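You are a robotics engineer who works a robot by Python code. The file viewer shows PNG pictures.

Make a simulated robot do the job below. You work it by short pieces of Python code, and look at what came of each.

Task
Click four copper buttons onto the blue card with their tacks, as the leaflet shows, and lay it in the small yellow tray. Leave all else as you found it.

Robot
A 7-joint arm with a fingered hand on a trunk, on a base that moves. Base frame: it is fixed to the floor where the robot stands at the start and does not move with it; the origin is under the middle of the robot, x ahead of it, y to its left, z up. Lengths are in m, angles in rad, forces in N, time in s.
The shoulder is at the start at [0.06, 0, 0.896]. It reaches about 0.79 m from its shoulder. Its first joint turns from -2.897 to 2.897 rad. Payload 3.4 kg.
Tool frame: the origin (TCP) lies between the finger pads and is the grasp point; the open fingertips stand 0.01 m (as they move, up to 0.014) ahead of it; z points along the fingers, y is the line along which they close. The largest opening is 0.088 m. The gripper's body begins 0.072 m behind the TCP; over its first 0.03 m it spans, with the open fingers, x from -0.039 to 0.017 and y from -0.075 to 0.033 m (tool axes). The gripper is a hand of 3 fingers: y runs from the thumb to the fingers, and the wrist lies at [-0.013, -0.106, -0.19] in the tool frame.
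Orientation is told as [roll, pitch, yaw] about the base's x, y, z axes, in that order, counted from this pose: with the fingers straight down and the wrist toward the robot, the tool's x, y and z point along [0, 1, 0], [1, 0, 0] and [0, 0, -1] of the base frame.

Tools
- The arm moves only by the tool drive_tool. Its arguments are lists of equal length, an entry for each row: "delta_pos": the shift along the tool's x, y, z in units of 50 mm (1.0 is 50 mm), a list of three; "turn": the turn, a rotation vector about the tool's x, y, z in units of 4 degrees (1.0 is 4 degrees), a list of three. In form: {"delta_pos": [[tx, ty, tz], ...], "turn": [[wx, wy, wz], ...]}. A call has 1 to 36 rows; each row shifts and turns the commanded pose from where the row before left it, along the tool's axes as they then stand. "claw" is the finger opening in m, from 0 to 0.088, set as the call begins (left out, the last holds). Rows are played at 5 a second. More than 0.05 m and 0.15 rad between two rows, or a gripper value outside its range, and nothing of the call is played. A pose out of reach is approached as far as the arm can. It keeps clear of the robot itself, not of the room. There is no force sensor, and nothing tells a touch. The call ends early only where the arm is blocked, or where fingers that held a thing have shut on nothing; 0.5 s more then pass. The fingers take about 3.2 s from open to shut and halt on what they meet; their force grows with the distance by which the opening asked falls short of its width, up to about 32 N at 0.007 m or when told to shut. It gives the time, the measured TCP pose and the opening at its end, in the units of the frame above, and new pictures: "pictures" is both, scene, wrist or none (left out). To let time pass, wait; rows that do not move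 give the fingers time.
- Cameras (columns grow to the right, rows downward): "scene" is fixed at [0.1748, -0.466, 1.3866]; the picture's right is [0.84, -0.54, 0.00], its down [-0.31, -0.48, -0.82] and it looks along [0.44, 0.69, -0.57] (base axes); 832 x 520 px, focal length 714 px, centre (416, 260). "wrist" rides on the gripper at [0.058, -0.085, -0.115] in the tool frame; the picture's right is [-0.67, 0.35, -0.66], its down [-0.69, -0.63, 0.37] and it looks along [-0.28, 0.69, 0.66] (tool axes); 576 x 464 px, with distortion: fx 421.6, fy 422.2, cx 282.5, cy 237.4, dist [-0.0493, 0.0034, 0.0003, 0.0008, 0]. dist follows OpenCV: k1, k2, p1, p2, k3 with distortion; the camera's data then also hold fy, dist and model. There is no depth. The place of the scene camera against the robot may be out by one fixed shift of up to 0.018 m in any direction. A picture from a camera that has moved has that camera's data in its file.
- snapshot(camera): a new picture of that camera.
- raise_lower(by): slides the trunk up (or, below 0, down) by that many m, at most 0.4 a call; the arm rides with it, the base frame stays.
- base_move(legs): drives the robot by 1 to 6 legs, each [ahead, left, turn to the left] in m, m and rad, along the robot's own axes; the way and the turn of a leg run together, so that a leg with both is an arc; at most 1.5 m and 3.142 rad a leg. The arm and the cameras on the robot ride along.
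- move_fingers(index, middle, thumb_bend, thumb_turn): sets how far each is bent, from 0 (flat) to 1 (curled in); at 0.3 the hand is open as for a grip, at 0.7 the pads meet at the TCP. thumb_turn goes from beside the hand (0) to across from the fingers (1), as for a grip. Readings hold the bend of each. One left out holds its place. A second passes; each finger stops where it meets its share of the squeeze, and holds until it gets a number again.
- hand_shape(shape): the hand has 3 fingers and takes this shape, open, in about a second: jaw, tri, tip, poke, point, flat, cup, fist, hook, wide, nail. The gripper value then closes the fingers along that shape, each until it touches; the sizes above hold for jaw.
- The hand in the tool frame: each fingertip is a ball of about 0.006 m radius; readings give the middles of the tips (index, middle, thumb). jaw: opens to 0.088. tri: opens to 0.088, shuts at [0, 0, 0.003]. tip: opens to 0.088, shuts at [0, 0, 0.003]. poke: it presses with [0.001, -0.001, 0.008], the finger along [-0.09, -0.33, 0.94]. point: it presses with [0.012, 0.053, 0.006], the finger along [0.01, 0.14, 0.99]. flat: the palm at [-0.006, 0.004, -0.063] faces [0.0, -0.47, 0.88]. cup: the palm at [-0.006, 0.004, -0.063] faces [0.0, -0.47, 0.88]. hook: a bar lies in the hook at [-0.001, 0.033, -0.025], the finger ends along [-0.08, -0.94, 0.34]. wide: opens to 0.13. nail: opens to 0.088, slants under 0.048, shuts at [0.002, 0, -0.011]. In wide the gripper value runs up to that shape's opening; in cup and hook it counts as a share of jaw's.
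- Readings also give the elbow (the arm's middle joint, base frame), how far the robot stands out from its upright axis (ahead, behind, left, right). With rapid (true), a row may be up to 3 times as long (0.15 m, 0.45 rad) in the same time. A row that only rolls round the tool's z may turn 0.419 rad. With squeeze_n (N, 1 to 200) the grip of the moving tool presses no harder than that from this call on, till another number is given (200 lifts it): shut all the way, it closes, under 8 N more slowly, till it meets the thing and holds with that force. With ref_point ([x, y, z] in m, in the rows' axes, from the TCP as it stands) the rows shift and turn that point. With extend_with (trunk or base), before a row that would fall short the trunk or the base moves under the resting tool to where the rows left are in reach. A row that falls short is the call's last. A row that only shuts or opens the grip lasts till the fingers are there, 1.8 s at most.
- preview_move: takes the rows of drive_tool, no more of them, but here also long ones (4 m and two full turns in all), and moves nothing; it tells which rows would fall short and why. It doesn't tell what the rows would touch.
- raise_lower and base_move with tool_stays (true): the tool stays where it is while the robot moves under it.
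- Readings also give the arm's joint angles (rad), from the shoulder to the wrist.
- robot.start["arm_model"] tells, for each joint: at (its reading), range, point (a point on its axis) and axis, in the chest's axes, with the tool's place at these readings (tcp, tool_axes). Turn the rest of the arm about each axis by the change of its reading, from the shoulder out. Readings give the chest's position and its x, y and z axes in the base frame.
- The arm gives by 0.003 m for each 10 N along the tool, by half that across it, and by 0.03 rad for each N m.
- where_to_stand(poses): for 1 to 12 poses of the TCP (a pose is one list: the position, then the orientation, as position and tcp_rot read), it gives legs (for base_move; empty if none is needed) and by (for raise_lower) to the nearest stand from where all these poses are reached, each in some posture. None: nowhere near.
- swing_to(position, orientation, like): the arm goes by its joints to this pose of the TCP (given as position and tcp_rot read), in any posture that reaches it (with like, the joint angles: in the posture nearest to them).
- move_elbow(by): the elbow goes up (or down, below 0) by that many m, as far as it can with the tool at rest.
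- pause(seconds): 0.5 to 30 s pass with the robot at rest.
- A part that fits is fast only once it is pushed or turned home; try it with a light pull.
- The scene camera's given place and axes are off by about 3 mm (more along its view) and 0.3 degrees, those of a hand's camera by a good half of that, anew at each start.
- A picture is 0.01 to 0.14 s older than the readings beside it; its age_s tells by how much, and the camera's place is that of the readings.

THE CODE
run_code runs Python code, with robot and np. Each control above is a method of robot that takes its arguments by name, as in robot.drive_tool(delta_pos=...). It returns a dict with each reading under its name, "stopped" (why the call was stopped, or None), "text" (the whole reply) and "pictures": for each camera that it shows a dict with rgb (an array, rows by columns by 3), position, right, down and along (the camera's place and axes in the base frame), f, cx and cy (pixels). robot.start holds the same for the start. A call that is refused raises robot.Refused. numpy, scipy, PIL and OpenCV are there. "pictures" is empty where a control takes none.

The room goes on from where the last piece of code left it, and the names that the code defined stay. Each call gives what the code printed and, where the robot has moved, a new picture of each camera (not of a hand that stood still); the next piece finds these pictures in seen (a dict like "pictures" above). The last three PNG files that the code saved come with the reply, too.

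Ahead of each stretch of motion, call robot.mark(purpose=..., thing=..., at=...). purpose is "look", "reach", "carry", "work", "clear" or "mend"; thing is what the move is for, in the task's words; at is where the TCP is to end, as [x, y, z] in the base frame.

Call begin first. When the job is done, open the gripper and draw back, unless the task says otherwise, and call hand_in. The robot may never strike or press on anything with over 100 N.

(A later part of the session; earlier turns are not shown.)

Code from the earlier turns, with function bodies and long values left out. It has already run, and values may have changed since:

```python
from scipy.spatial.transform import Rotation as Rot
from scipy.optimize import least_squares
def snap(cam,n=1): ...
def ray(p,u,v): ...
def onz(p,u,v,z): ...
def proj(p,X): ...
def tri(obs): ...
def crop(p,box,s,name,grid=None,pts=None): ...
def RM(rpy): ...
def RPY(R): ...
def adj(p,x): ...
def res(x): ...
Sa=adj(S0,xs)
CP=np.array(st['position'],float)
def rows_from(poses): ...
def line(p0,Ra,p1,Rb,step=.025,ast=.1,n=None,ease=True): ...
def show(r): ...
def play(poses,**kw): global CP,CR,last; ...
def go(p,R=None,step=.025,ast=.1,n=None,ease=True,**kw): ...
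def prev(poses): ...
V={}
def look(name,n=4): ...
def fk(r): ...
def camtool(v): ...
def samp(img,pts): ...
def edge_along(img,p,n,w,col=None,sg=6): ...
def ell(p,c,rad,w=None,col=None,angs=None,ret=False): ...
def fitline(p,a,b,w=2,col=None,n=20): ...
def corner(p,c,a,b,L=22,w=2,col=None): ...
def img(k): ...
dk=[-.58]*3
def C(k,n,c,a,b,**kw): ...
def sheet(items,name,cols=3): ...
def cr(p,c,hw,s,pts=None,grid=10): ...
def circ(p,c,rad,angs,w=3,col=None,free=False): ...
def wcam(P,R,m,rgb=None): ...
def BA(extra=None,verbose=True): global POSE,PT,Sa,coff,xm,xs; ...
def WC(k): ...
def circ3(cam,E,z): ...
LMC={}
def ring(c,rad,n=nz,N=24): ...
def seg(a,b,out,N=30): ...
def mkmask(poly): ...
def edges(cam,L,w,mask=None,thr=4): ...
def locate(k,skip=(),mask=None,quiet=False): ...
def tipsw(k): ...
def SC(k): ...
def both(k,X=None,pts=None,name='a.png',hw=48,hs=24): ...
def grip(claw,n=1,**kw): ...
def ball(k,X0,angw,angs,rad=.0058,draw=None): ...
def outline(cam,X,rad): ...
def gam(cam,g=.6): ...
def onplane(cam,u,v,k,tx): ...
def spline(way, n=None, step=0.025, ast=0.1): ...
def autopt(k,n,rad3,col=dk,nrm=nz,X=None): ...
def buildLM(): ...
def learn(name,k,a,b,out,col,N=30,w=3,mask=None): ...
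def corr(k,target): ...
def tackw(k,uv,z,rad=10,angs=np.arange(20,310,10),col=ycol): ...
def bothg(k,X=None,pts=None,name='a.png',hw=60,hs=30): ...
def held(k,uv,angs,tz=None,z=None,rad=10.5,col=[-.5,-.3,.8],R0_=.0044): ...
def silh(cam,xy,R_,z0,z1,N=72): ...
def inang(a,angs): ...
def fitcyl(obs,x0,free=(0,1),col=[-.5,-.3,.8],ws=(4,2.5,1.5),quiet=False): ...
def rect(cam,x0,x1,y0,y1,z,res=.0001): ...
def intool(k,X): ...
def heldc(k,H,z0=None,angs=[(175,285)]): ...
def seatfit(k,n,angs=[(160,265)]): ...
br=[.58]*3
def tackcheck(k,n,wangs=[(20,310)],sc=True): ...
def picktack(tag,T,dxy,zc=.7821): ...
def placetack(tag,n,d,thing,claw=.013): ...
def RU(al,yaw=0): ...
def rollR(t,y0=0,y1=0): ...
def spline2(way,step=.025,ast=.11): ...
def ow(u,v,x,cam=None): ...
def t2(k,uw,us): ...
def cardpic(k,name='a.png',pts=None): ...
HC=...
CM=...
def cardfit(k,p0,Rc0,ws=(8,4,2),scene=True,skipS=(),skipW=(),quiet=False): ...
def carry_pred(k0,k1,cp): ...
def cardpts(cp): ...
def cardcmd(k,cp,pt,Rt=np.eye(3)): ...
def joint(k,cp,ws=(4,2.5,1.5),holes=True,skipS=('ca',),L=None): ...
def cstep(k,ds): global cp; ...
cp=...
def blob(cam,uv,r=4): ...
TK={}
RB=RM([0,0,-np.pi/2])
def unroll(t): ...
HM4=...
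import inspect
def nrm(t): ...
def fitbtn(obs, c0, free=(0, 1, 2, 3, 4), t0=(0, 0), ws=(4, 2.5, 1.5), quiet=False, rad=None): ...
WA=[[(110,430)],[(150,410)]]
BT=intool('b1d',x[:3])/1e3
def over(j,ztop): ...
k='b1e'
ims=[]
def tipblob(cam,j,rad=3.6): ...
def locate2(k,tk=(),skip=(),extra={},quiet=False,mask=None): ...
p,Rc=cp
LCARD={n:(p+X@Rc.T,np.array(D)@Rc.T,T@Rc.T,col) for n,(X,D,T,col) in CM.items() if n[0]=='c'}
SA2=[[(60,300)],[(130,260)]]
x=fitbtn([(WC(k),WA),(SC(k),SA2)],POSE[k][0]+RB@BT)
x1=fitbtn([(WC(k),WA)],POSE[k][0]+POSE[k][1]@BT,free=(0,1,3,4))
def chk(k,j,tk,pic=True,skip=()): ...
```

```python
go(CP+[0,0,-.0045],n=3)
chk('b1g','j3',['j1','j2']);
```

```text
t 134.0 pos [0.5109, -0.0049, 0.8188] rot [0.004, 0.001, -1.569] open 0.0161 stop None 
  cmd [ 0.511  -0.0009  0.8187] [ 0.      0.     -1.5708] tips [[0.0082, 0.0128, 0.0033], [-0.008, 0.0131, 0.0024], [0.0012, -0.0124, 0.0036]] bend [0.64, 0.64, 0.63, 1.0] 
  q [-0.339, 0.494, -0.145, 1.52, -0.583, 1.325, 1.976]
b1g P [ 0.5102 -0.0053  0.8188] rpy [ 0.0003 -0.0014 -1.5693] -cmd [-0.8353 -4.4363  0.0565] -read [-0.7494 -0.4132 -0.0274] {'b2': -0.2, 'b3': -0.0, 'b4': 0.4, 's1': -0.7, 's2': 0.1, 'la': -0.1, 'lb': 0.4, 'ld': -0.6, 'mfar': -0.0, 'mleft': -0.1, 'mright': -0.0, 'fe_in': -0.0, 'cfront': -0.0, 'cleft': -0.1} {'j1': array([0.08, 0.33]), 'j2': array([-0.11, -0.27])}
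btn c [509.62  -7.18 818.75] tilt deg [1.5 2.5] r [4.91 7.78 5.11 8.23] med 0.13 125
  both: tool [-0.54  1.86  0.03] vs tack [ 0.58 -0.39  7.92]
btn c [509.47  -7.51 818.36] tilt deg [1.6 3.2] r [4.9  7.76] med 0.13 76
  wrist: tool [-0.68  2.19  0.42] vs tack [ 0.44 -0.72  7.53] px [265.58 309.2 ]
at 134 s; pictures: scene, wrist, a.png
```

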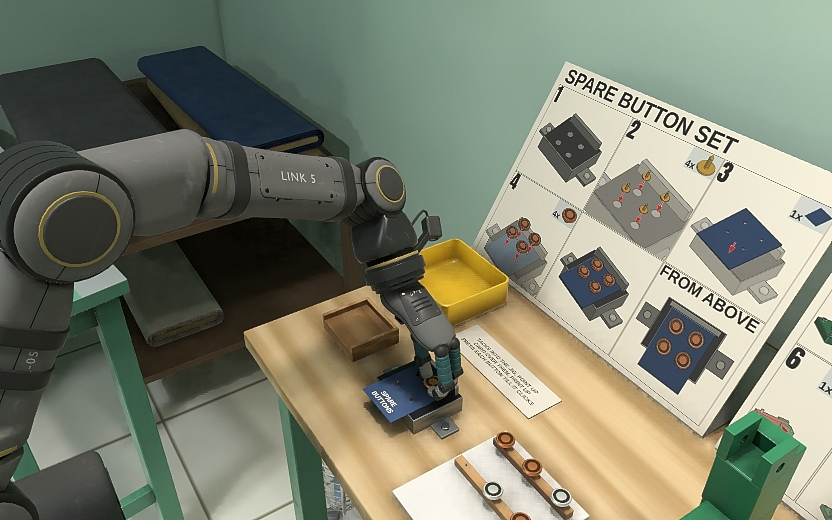

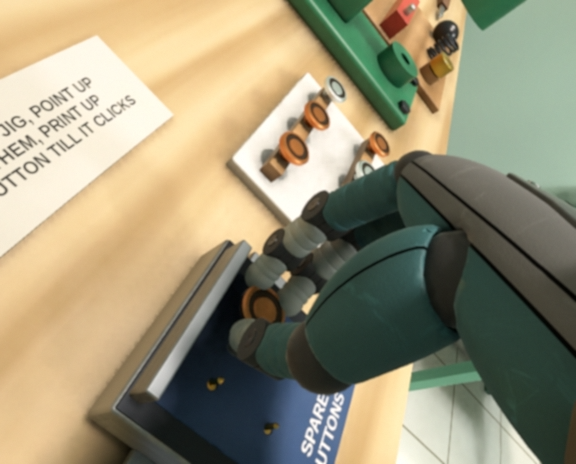

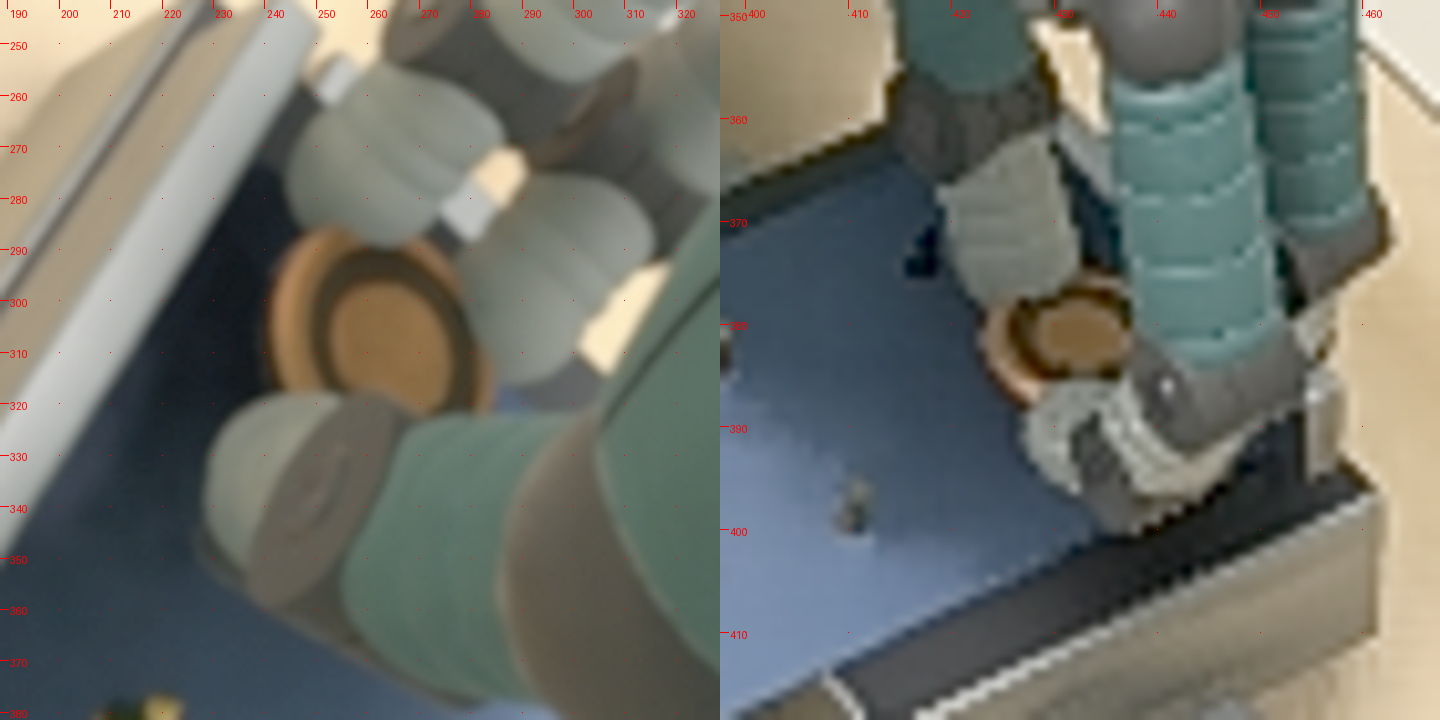

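```python
robot.mark(purpose='work',thing='first copper button',at=over('j3',.8158).tolist())
go(CP+[-.0003,.0003,-.003],n=2,claw=0.0,squeeze_n=20)
chk('b1h','j3',['j1','j2']);
```

```text
t 134.7 pos [0.5102, -0.0047, 0.816] rot [0.004, 0.001, -1.569] open 0.0145 stop None 
  cmd [ 0.5107 -0.0006  0.8157] [ 0.      0.     -1.5708] tips [[0.0062, 0.0118, 0.0035], [-0.0079, 0.0139, 0.0027], [-0.0005, -0.0105, 0.0009]] bend [0.65, 0.63, 0.64, 1.0] 
  q [-0.339, 0.499, -0.145, 1.52, -0.583, 1.319, 1.981]
b1h P [ 0.5107 -0.0049  0.8159] rpy [ 0.0009 -0.0018 -1.5696] -cmd [ 0.0387 -4.3189  0.1931] -read [ 0.5247 -0.1959 -0.0908] {'b2': -0.3, 'b3': -0.0, 'b4': 0.5, 's1': -0.8, 's2': 0.1, 'la': -0.1, 'lb': 0.3, 'ld': -0.6, 'mfar': -0.1, 'mleft': -0.1, 'mright': -0.0, 'fe_in': -0.1, 'cfront': 0.0, 'cleft': 0.5} {'j1': array([0.23, 0.5 ]), 'j2': array([-0.56, -0.1 ])}
btn c [509.24  -7.02 815.82] tilt deg [-1.6  2.2] r [5.07 7.7  5.14 8.22] med 0.21 123
  both: tool [-1.49  2.12  0.09] vs tack [ 0.21 -0.23  4.99]
btn c [509.22  -7.42 815.5 ] tilt deg [-1.2  6.4] r [4.94 7.43] med 0.25 75
  wrist: tool [-1.51  2.52  0.42] vs tack [ 0.19 -0.63  4.67] px [267.43 309.95]
at 135 s; pictures: scene, wrist, a.png
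```

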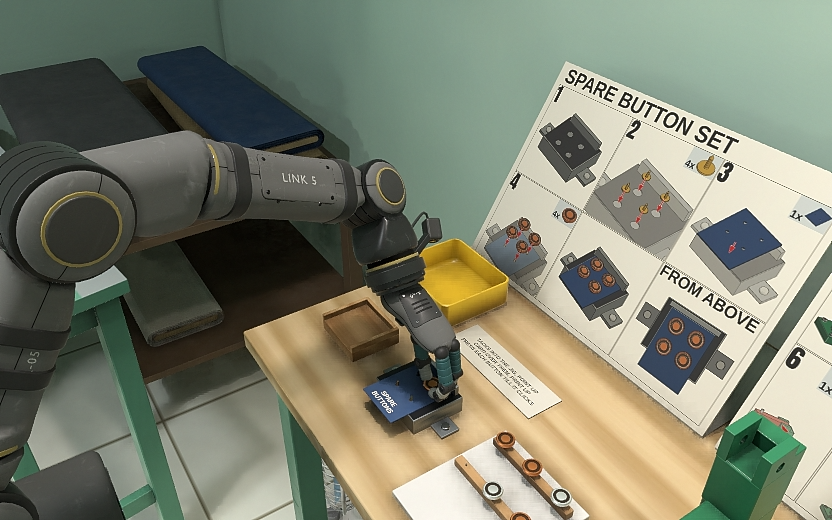

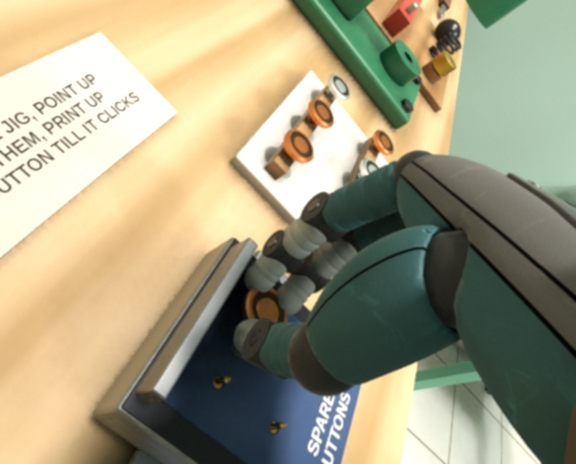

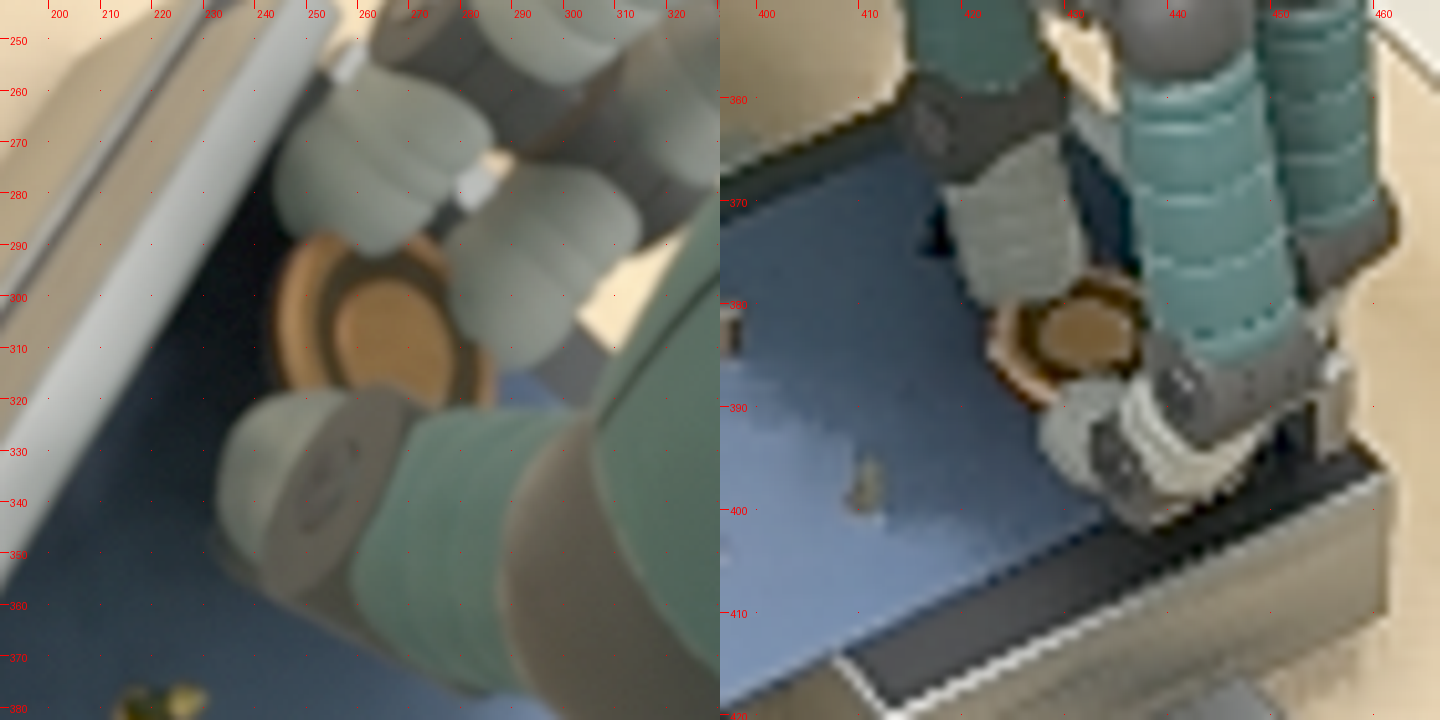

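```python
go(CP+[-.0003,0,-.003],n=2)
chk('b1i','j3',['j1','j2']);
```

```text
t 135.3 pos [0.5111, -0.0044, 0.8138] rot [0.005, 0.001, -1.569] open 0.0145 stop None 
  cmd [ 0.5104 -0.0006  0.8127] [ 0.      0.     -1.5708] tips [[0.0062, 0.0118, 0.0035], [-0.0079, 0.0139, 0.0027], [-0.0008, -0.0112, 0.0012]] bend [0.65, 0.64, 0.64, 1.0] 
  q [-0.339, 0.499, -0.147, 1.527, -0.585, 1.312, 1.984]
b1i P [ 0.51   -0.0051  0.8144] rpy [ 0.0025 -0.0025 -1.5693] -cmd [-0.3857 -4.5285  1.6925] -read [-1.0997 -0.7054  0.6086] {'b2': -0.2, 'b3': 0.0, 'b4': 0.4, 's1': -0.8, 's2': 0.1, 'la': -0.0, 'lb': 0.3, 'ld': -0.6, 'mfar': -0.0, 'mleft': -0.2, 'mright': -0.1, 'fe_in': 0.1, 'cfront': 0.2, 'cleft': 0.6} {'j1': array([0.38, 0.58]), 'j2': array([-0.5 , -0.01])}
btn c [508.63  -7.04 815.21] tilt deg [-2.3 -0.1] r [5.03 7.76 5.31 8.28] med 0.13 123
  both: tool [-1.37  1.93 -0.8 ] vs tack [-0.4  -0.25  4.39]
btn c [508.04  -8.14 814.  ] tilt deg [-1.  1.] r [5.01 7.78] med 0.17 75
  wrist: tool [-1.97  3.03  0.42] vs tack [-0.99 -1.35  3.17] px [268.8  309.72]
at 136 s; pictures: scene, wrist, a.png
```

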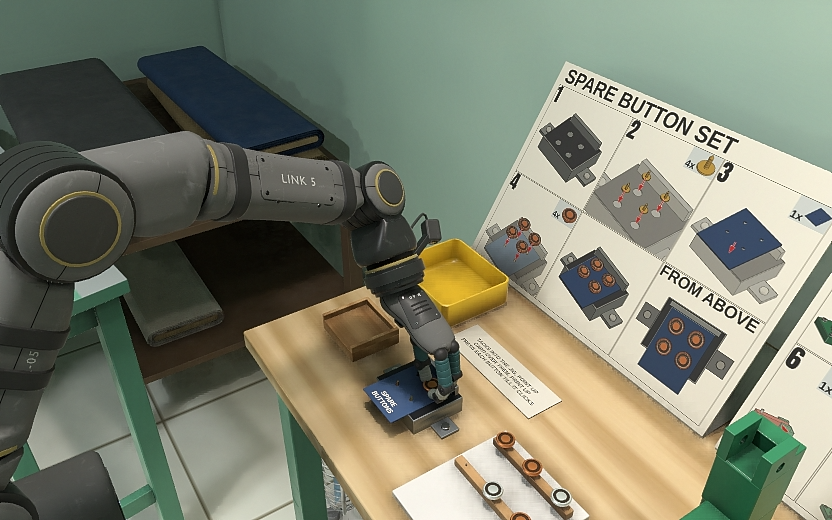

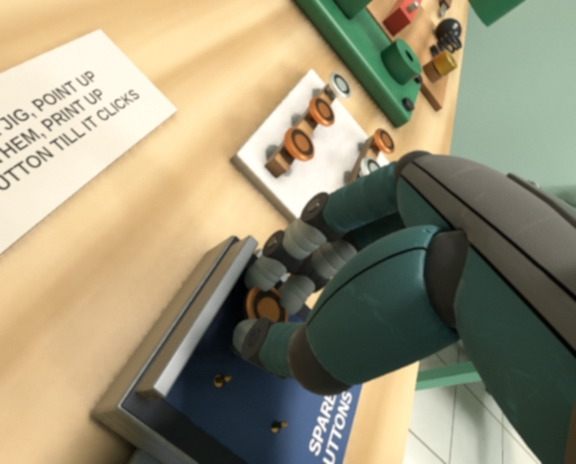

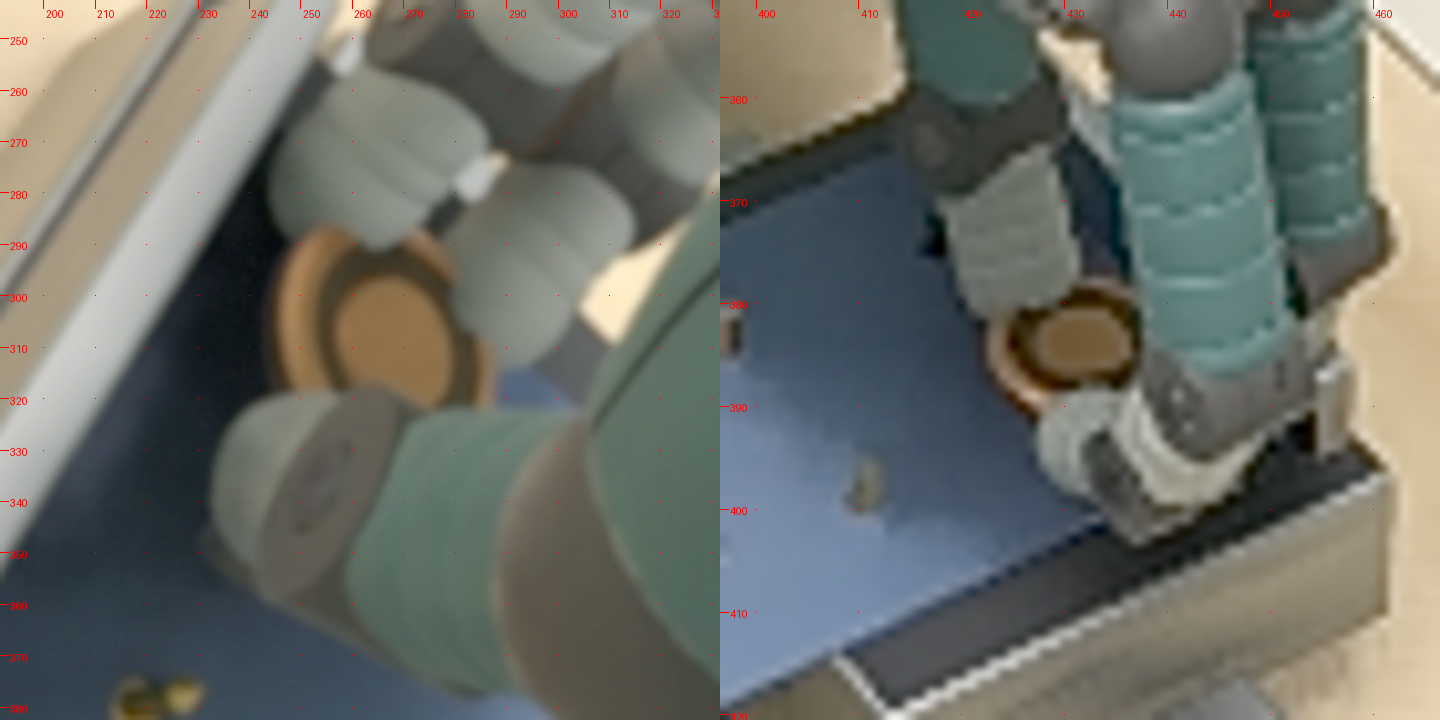

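```python
go(CP+[0,0,.0048],n=2)
chk('b1j','j3',['j1','j2']);
def cmpv(ks,name='b.png',X=np.array([.492,.008,.806]),hw=55):
    sheet([cr(gam(SC(k)),proj(Sa,X),hw,330/hw) for k in ks],name)
cmpv(['b1g','b1i','b1j'])
sheet([cr(gam(WC(k)),proj(WC(k),TK[j]),20,11) for j in ['j1','j2'] for k in ['b1g','b1i','b1j']],'c.png')
```

```text
t 136.6 pos [0.5092, -0.0038, 0.818] rot [0.004, 0.001, -1.569] open 0.0142 stop None 
  cmd [ 0.5104 -0.0006  0.8175] [ 0.      0.     -1.5708] tips [[0.0062, 0.0118, 0.0035], [-0.0079, 0.0139, 0.0027], [0.0002, -0.0109, 0.0023]] bend [0.65, 0.64, 0.64, 1.0] 
  q [-0.339, 0.492, -0.147, 1.527, -0.583, 1.321, 1.977]
b1j P [ 0.5086 -0.006   0.8163] rpy [ 0.0107 -0.0055 -1.5679] -cmd [-1.8103 -5.4409 -1.1742] -read [-0.6243 -2.2178 -1.6581] {'b2': -0.2, 'b3': 0.0, 'b4': 0.4, 's1': -0.7, 's2': 0.1, 'la': -0.5, 'lb': -0.0, 'ld': -1.2, 'mfar': -0.2, 'mleft': -0.2, 'mright': -0.0, 'fe_in': -0.2, 'cfront': -1.1} {'j1': array([-0.03,  0.09]), 'j2': array([-0.57, -0.24])}
btn c [507.97  -6.88 817.36] tilt deg [-3.   2.4] r [4.95 7.57 5.06 7.83] med 0.19 121
  both: tool [-0.6   0.86 -1.02] vs tack [-1.07 -0.09  6.54]
btn c [507.35  -8.09 815.93] tilt deg [-2.5  5.5] r [4.91 7.55] med 0.24 74
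  wrist: tool [-1.23  2.07  0.41] vs tack [-1.68 -1.3   5.11] px [266.48 310.4 ]
at 137 s; pictures: scene, wrist, a.png, b.png, c.png
```

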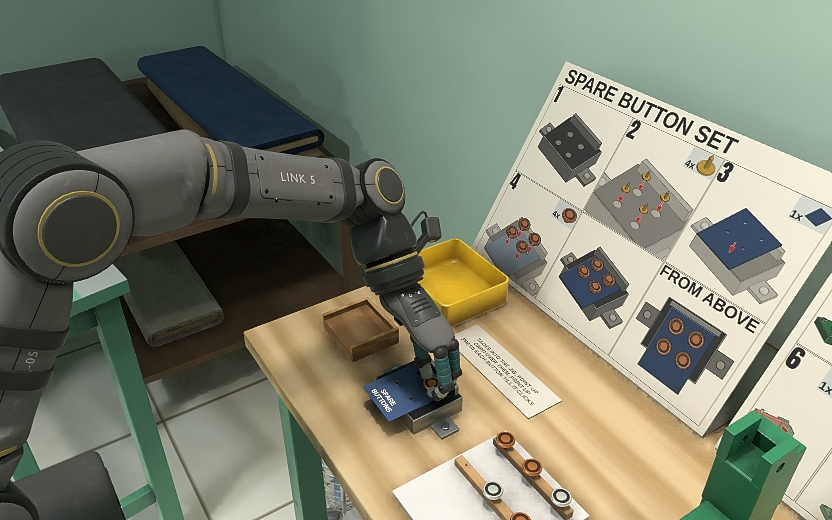

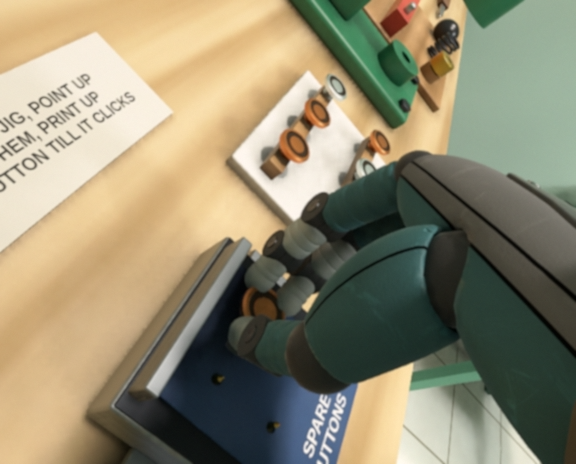

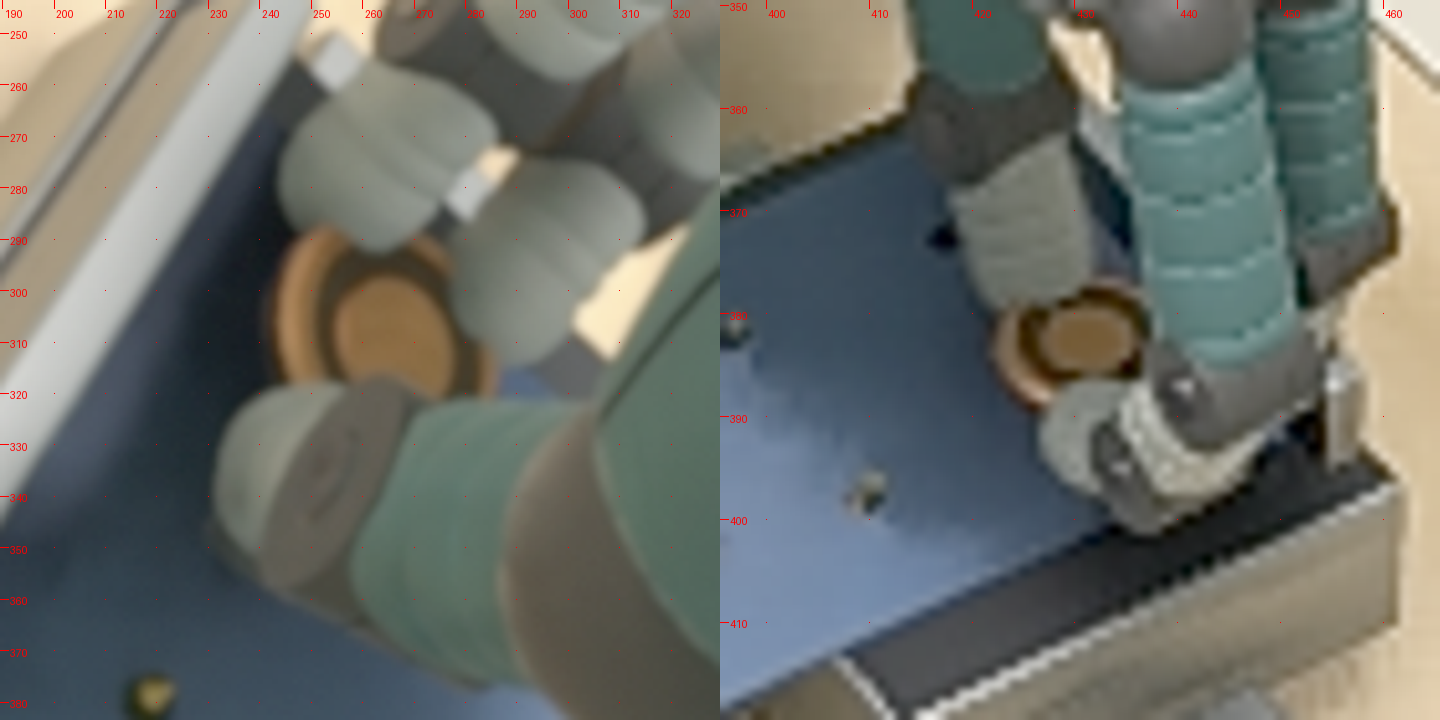

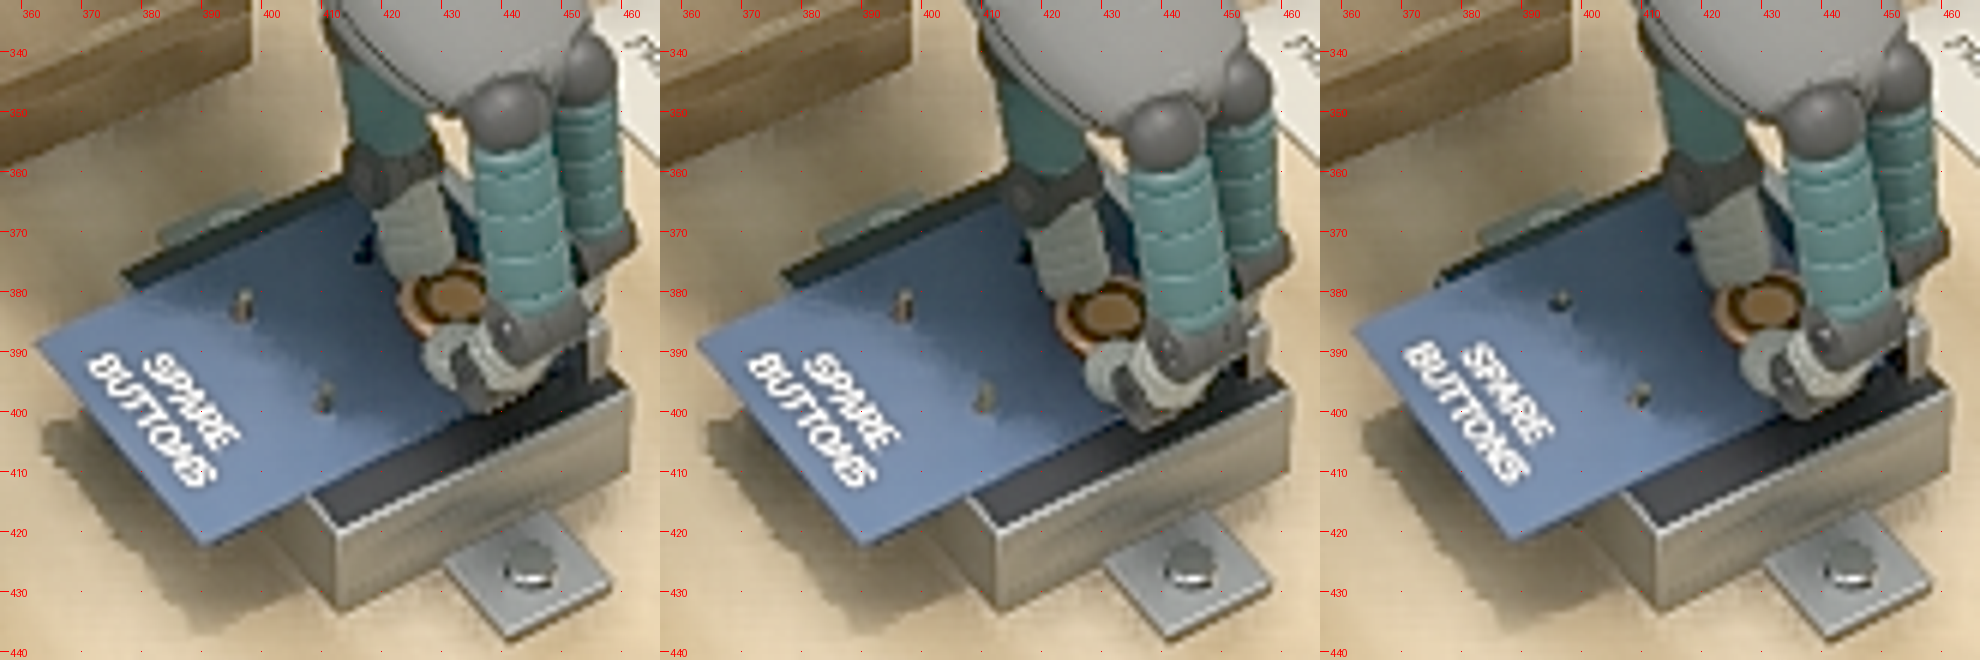

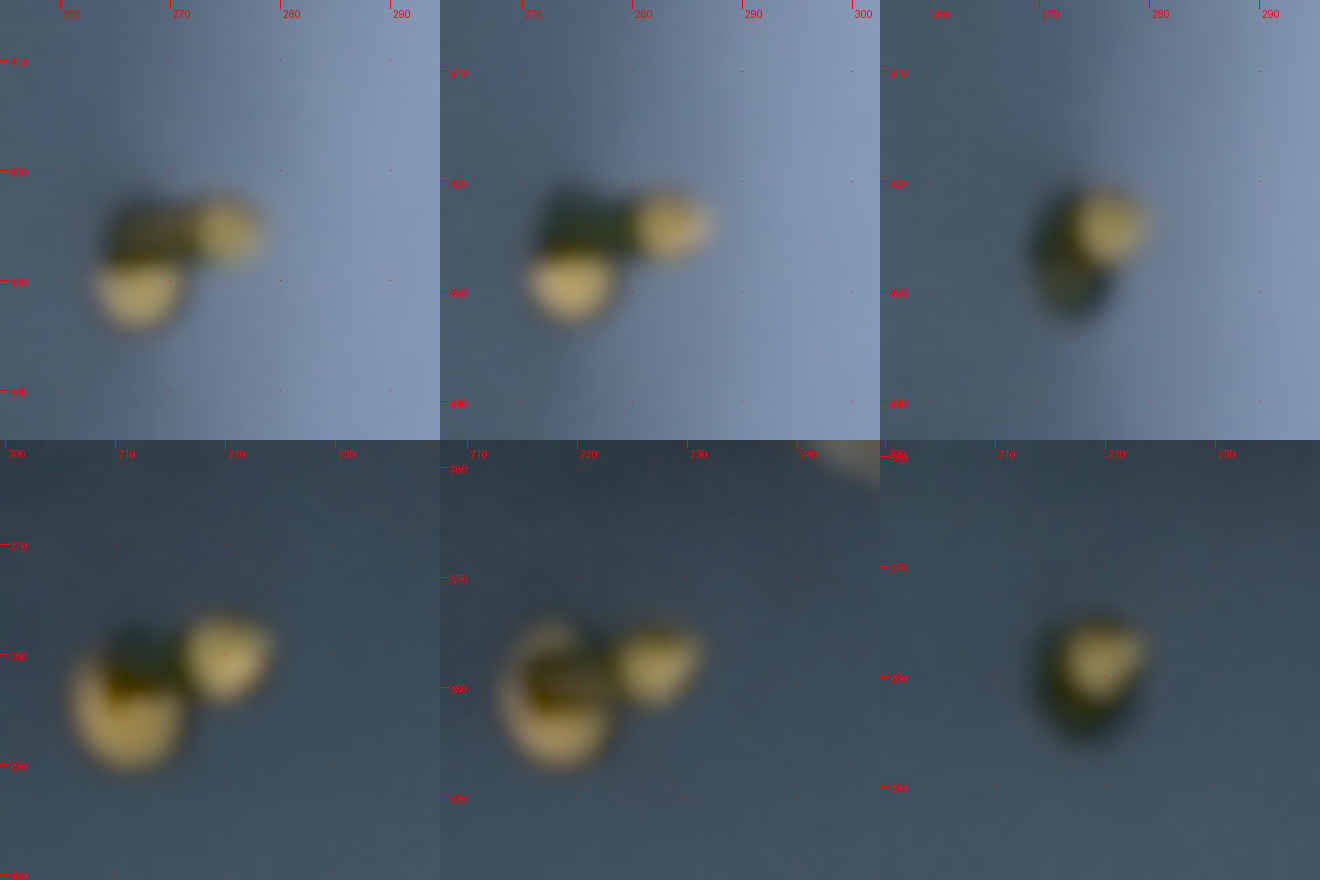

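```python
LMC.pop('cfront');LMC.pop('cleft')
# fixed near edges of the jig, learnt from the view whose pose was tied to the tacks
learn('fe_out','b1e',[.530,-.005,.8165],[.530,.038,.8165],[1,0,0],dk,mask=HM4)
learn('jleft','b1e',[.505,.0464,.8049],[.529,.0464,.8049],[0,1,0],br,mask=HM4)
learn('jback','b1e',[.5318,.0,.8049],[.5318,.044,.8049],[1,0,0],br,mask=HM4,w=4)
crop(gam(WC('b1e')),(60,220,360,464),4,'b.png',grid=20,pts=proj(WC('b1e'),np.concatenate([LMC[n][0] for n in ['fe_in','fe_out','jleft','jback']])))
for k in ['b1e','b1f','b1g','b1h','b1i','b1j']:
    locate2(k)
    print('   tacks',{j:((onz(WC(k),*tipblob(WC(k),j),.8108)-TK[j])[:2]*1e3).round(2) for j in ['j1','j2']})
```

```text
fe_out [ 0.5305 -0.005   0.8165] [0.5305 0.038  0.8165] 80 0.005627013871536145
jleft [0.505  0.0459 0.8049] [0.529  0.046  0.8049] 80 0.010262098003008277
jback [0.5322 0.     0.8049] [0.5321 0.044  0.8049] 80 0.012670163601357493
b1e P [ 0.5096 -0.0055  0.829 ] rpy [-0.0027  0.0009 -1.5699] -cmd [-0.7387 -4.3188  0.7859] -read [-0.5527 -1.1958  1.302 ] {'b2': -0.1, 'b3': -0.0, 'b4': 0.4, 's1': -0.8, 's2': 0.1, 'la': -0.1, 'lb': 0.4, 'ld': -0.5, 'mfar': 0.0, 'mleft': 0.0, 'mright': 0.1, 'fe_in': 0.0, 'fe_out': -0.1, 'jleft': -0.1, 'jback': 0.0} {}
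   tacks {'j1': array([-0.44, -0.13]), 'j2': array([ 0.01, -0.03])}
b1f P [ 0.5101 -0.005   0.8239] rpy [-0.0031  0.0006 -1.5698] -cmd [-0.8917 -4.0784  0.7121] -read [ 0.9943 -0.7553  0.8282] {'b2': -0.1, 'b3': -0.0, 'b4': 0.4, 's1': -0.6, 's2': 0.1, 'la': -0.1, 'lb': 0.4, 'ld': -0.5, 'mfar': 0.1, 'mleft': -0.0, 'mright': 0.0, 'fe_in': -0.1, 'fe_out': -0.1, 'jleft': -0.2, 'jback': 0.0} {}
   tacks {'j1': array([-0.42, -0.04]), 'j2': array([ 0.06, -0.17])}
b1g P [ 0.5103 -0.0051  0.8194] rpy [-0.0033  0.0011 -1.57  ] -cmd [-0.6815 -4.2616  0.6368] -read [-0.5955 -0.2385  0.5529] {'b2': -0.3, 'b3': -0.0, 'b4': 0.4, 's1': -0.6, 's2': 0.1, 'la': 0.0, 'lb': 0.4, 'ld': -0.5, 'mfar': 0.1, 'mleft': 0.1, 'mright': 0.1, 'fe_in': -0.2, 'fe_out': -0.1, 'jleft': -0.1, 'jback': -0.0} {}
   tacks {'j1': array([-0.48, -0.08]), 'j2': array([-0.09, -0.18])}
b1h P [ 0.5108 -0.0048  0.8164] rpy [-0.0025  0.0005 -1.5701] -cmd [ 0.1512 -4.2561  0.6553] -read [ 0.6372 -0.133   0.3714] {'b2': -0.2, 'b3': -0.0, 'b4': 0.5, 's1': -0.8, 's2': 0.1, 'la': -0.0, 'lb': 0.4, 'ld': -0.4, 'mfar': 0.0, 'mleft': 0.1, 'mright': 0.1, 'fe_in': -0.2, 'fe_out': -0.1, 'jleft': -0.1, 'jback': -0.1} {}
   tacks {'j1': array([-0.52, -0.14]), 'j2': array([ 0.04, -0.1 ])}
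b1i P [ 0.5101 -0.005   0.815 ] rpy [-0.0007  0.0004 -1.5696] -cmd [-0.3037 -4.4466  2.2511] -read [-1.0177 -0.6235  1.1672] {'b2': -0.2, 'b3': 0.0, 'b4': 0.4, 's1': -0.8, 's2': 0.1, 'la': -0.0, 'lb': 0.4, 'ld': -0.5, 'mfar': 0.0, 'mleft': 0.1, 'mright': 0.1, 'fe_in': -0.2, 'fe_out': -0.1, 'jleft': -0.1, 'jback': -0.0} {}
   tacks {'j1': array([-0.7, -0.2]), 'j2': array([-0.08, -0.13])}
b1j P [ 0.5092 -0.0052  0.8181] rpy [-0.0033  0.0015 -1.57  ] -cmd [-1.2053 -4.6312  0.6113] -read [-0.0193 -1.4082  0.1274] {'b2': -0.2, 'b3': 0.0, 'b4': 0.4, 's1': -0.6, 's2': 0.2, 'la': -0.1, 'lb': 0.3, 'ld': -0.5, 'mfar': 0.0, 'mleft': 0.0, 'mright': 0.1, 'fe_in': -0.0, 'fe_out': -0.0, 'jleft': -0.1, 'jback': 0.0} {}
   tacks {'j1': array([-1.08, -0.23]), 'j2': array([-0.13, -0.06])}
at 137 s; pictures: b.png
```

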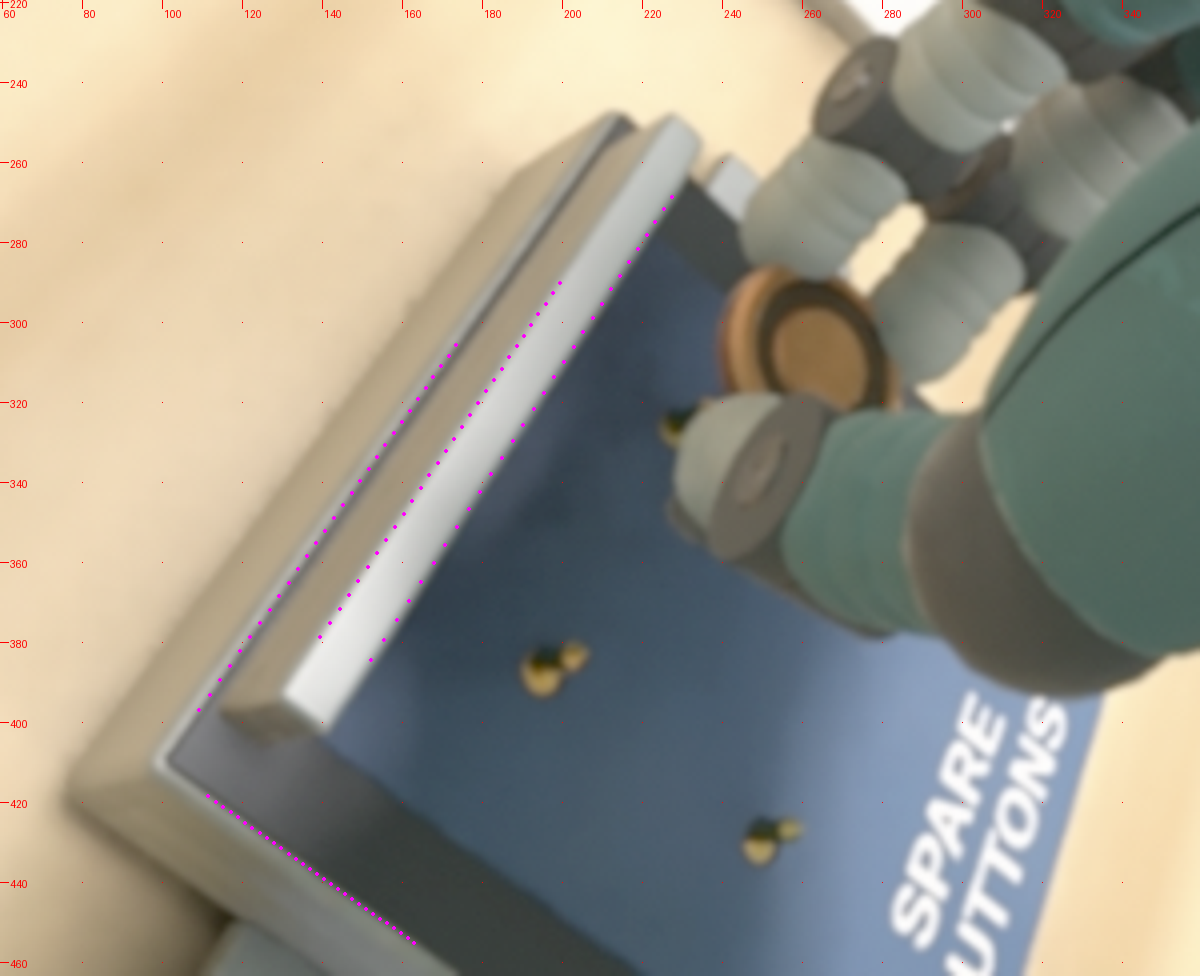

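```python
go(CP+[.0005,0,-.003],n=2)
chk('b1k','j3',[]);
k='b1k';print('   tacks',{j:((onz(WC(k),*tipblob(WC(k),j),.8108)-TK[j])[:2]*1e3).round(2) for j in ['j1','j2']})
cmpv(['b1g','b1i','b1k'])
```

```text
t 138.3 pos [0.5095, -0.0058, 0.8163] rot [0.004, 0.001, -1.569] open 0.0142 stop None 
  cmd [ 0.5109 -0.0006  0.8145] [ 0.      0.     -1.5708] tips [[0.0062, 0.0118, 0.0035], [-0.0082, 0.0134, 0.0024], [0.0022, -0.0106, 0.0021]] bend [0.65, 0.65, 0.64, 1.0] 
  q [-0.339, 0.494, -0.147, 1.529, -0.583, 1.316, 1.981]
b1k P [ 0.5095 -0.0058  0.8163] rpy [-0.0026  0.0006 -1.5699] -cmd [-1.3519 -5.1735  1.7805] -read [ 0.0341  0.0496 -0.0034] {'b2': -0.3, 'b3': -0.0, 'b4': 0.4, 's1': -0.7, 's2': 0.1, 'la': -0.1, 'lb': 0.4, 'ld': -0.4, 'mfar': 0.0, 'mleft': 0.1, 'mright': 0.2, 'fe_in': -0.1, 'fe_out': -0.1, 'jleft': -0.1, 'jback': -0.0} {}
btn c [508.86  -7.48 815.93] tilt deg [0.9 1.4] r [5.43 7.93 5.05 7.86] med 0.2 119
  both: tool [-0.67  1.73  0.36] vs tack [-0.17 -0.7   5.11]
btn c [509.01  -7.68 815.88] tilt deg [0.6 6.1] r [5.18 7.23] med 0.19 71
  wrist: tool [-0.52  1.93  0.42] vs tack [-0.02 -0.9   5.06] px [265.02 309.45]
   tacks {'j1': array([-0.84, -0.21]), 'j2': array([ 0.07, -0.18])}
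at 138 s; pictures: scene, wrist, a.png, b.png
```

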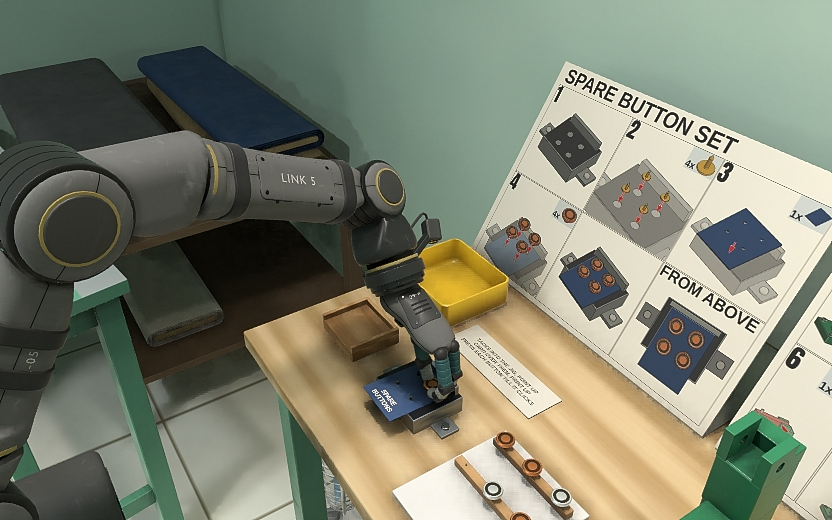

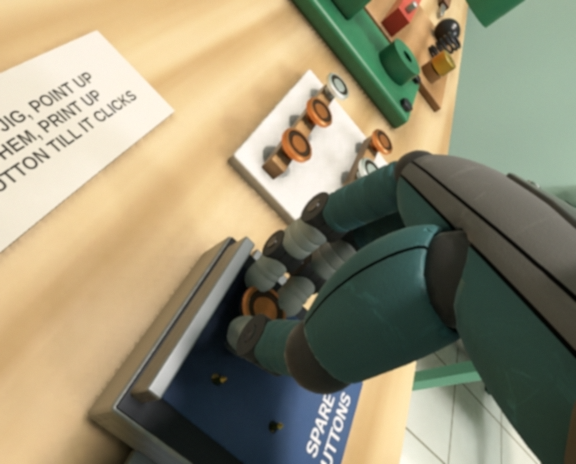

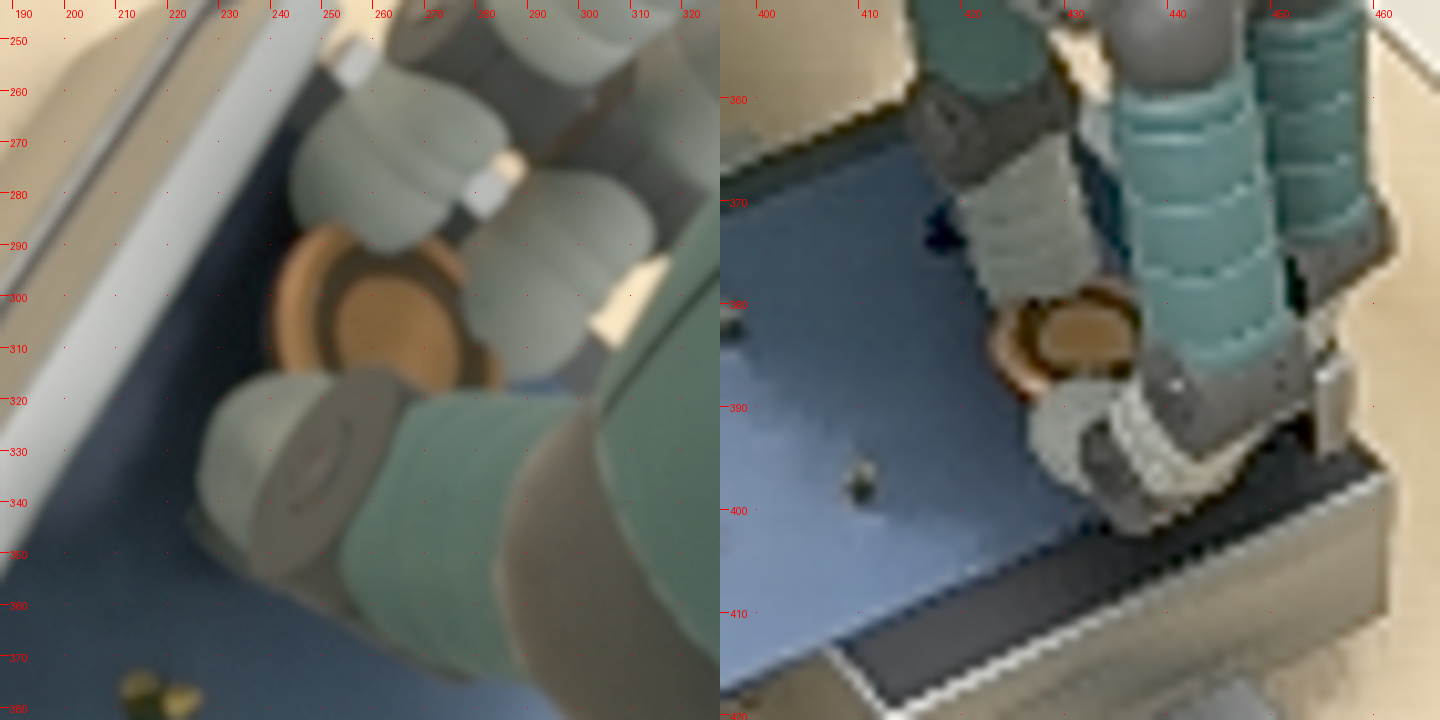

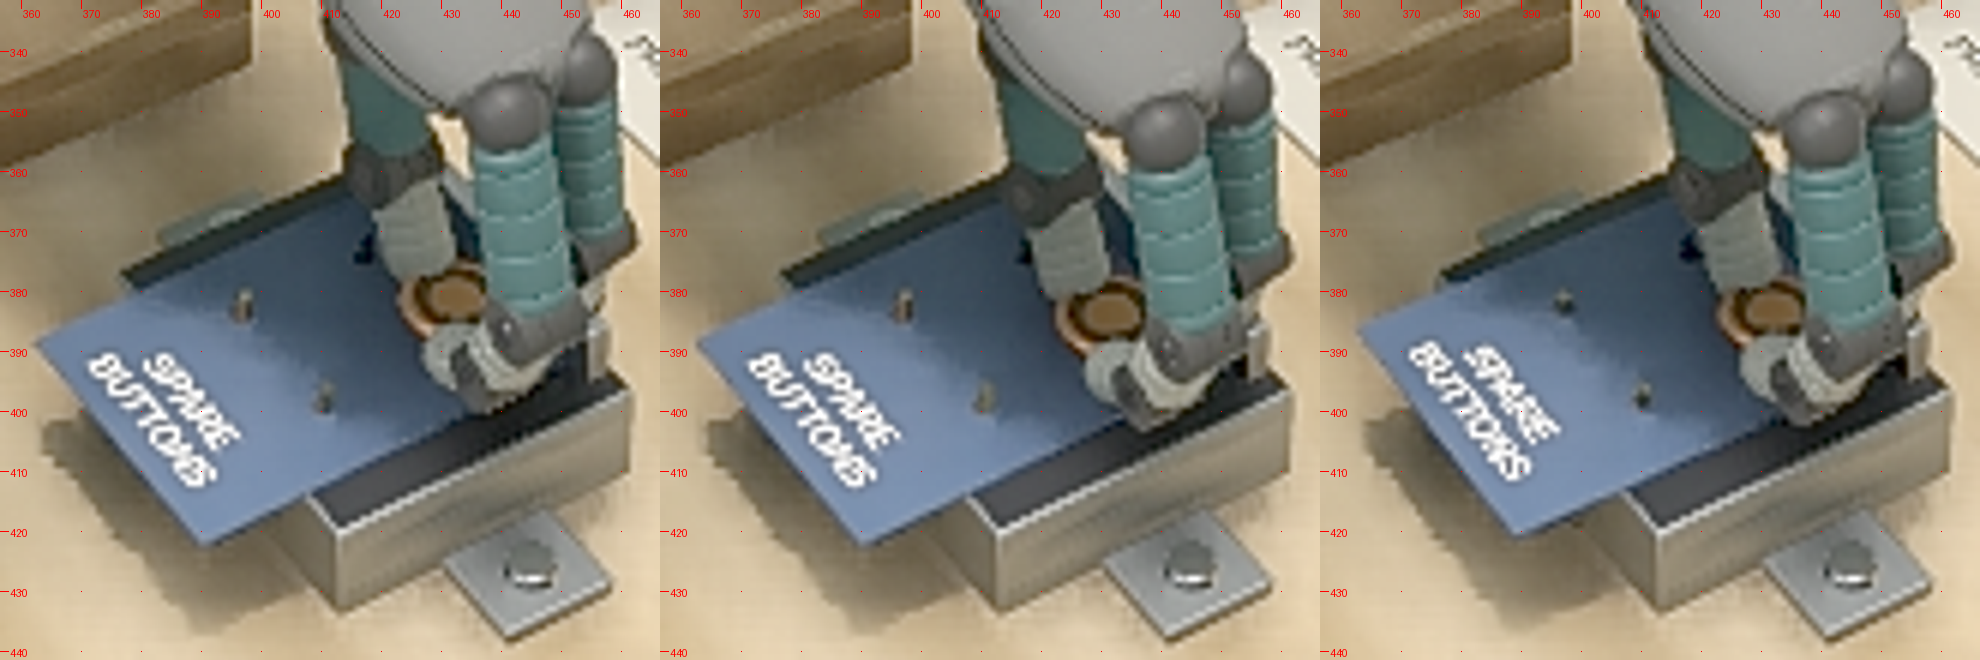

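```python
robot.mark(purpose='clear',thing='first copper button',at=(POSE['b1k'][0]+[0,0,.016]).tolist())
grip(.0255)
look('b1l');locate2('b1l');bothg('b1l',X=np.r_[TK['j3'][:2],.812],hw=90,hs=50)
```

```text
t 140.0 pos [0.5092, -0.0045, 0.8146] rot [0.004, 0.001, -1.569] open 0.0252 stop None 
  cmd [ 0.5109 -0.0006  0.8145] [ 0.      0.     -1.5708] tips [[0.0078, 0.0182, 0.0034], [-0.0074, 0.0173, 0.0025], [0.0009, -0.0183, 0.0026]] bend [0.59, 0.6, 0.58, 1.0] 
  q [-0.339, 0.496, -0.147, 1.529, -0.583, 1.314, 1.981]
b1l P [ 0.5094 -0.0054  0.8155] rpy [-0.0023  0.0006 -1.5696] -cmd [-1.4791 -4.806   0.9684] -read [ 0.2069 -0.8829  0.8845] {'b2': -0.1, 'b3': -0.1, 'b4': 0.4, 's1': -0.6, 's2': 0.1, 'la': -0.0, 'lb': 0.4, 'ld': -0.4, 'mfar': 0.1, 'mleft': 0.1, 'mright': 0.1, 'fe_in': -0.1, 'fe_out': -0.1, 'jleft': -0.1, 'jback': -0.0} {}
at 140 s; pictures: scene, wrist, a.png
```

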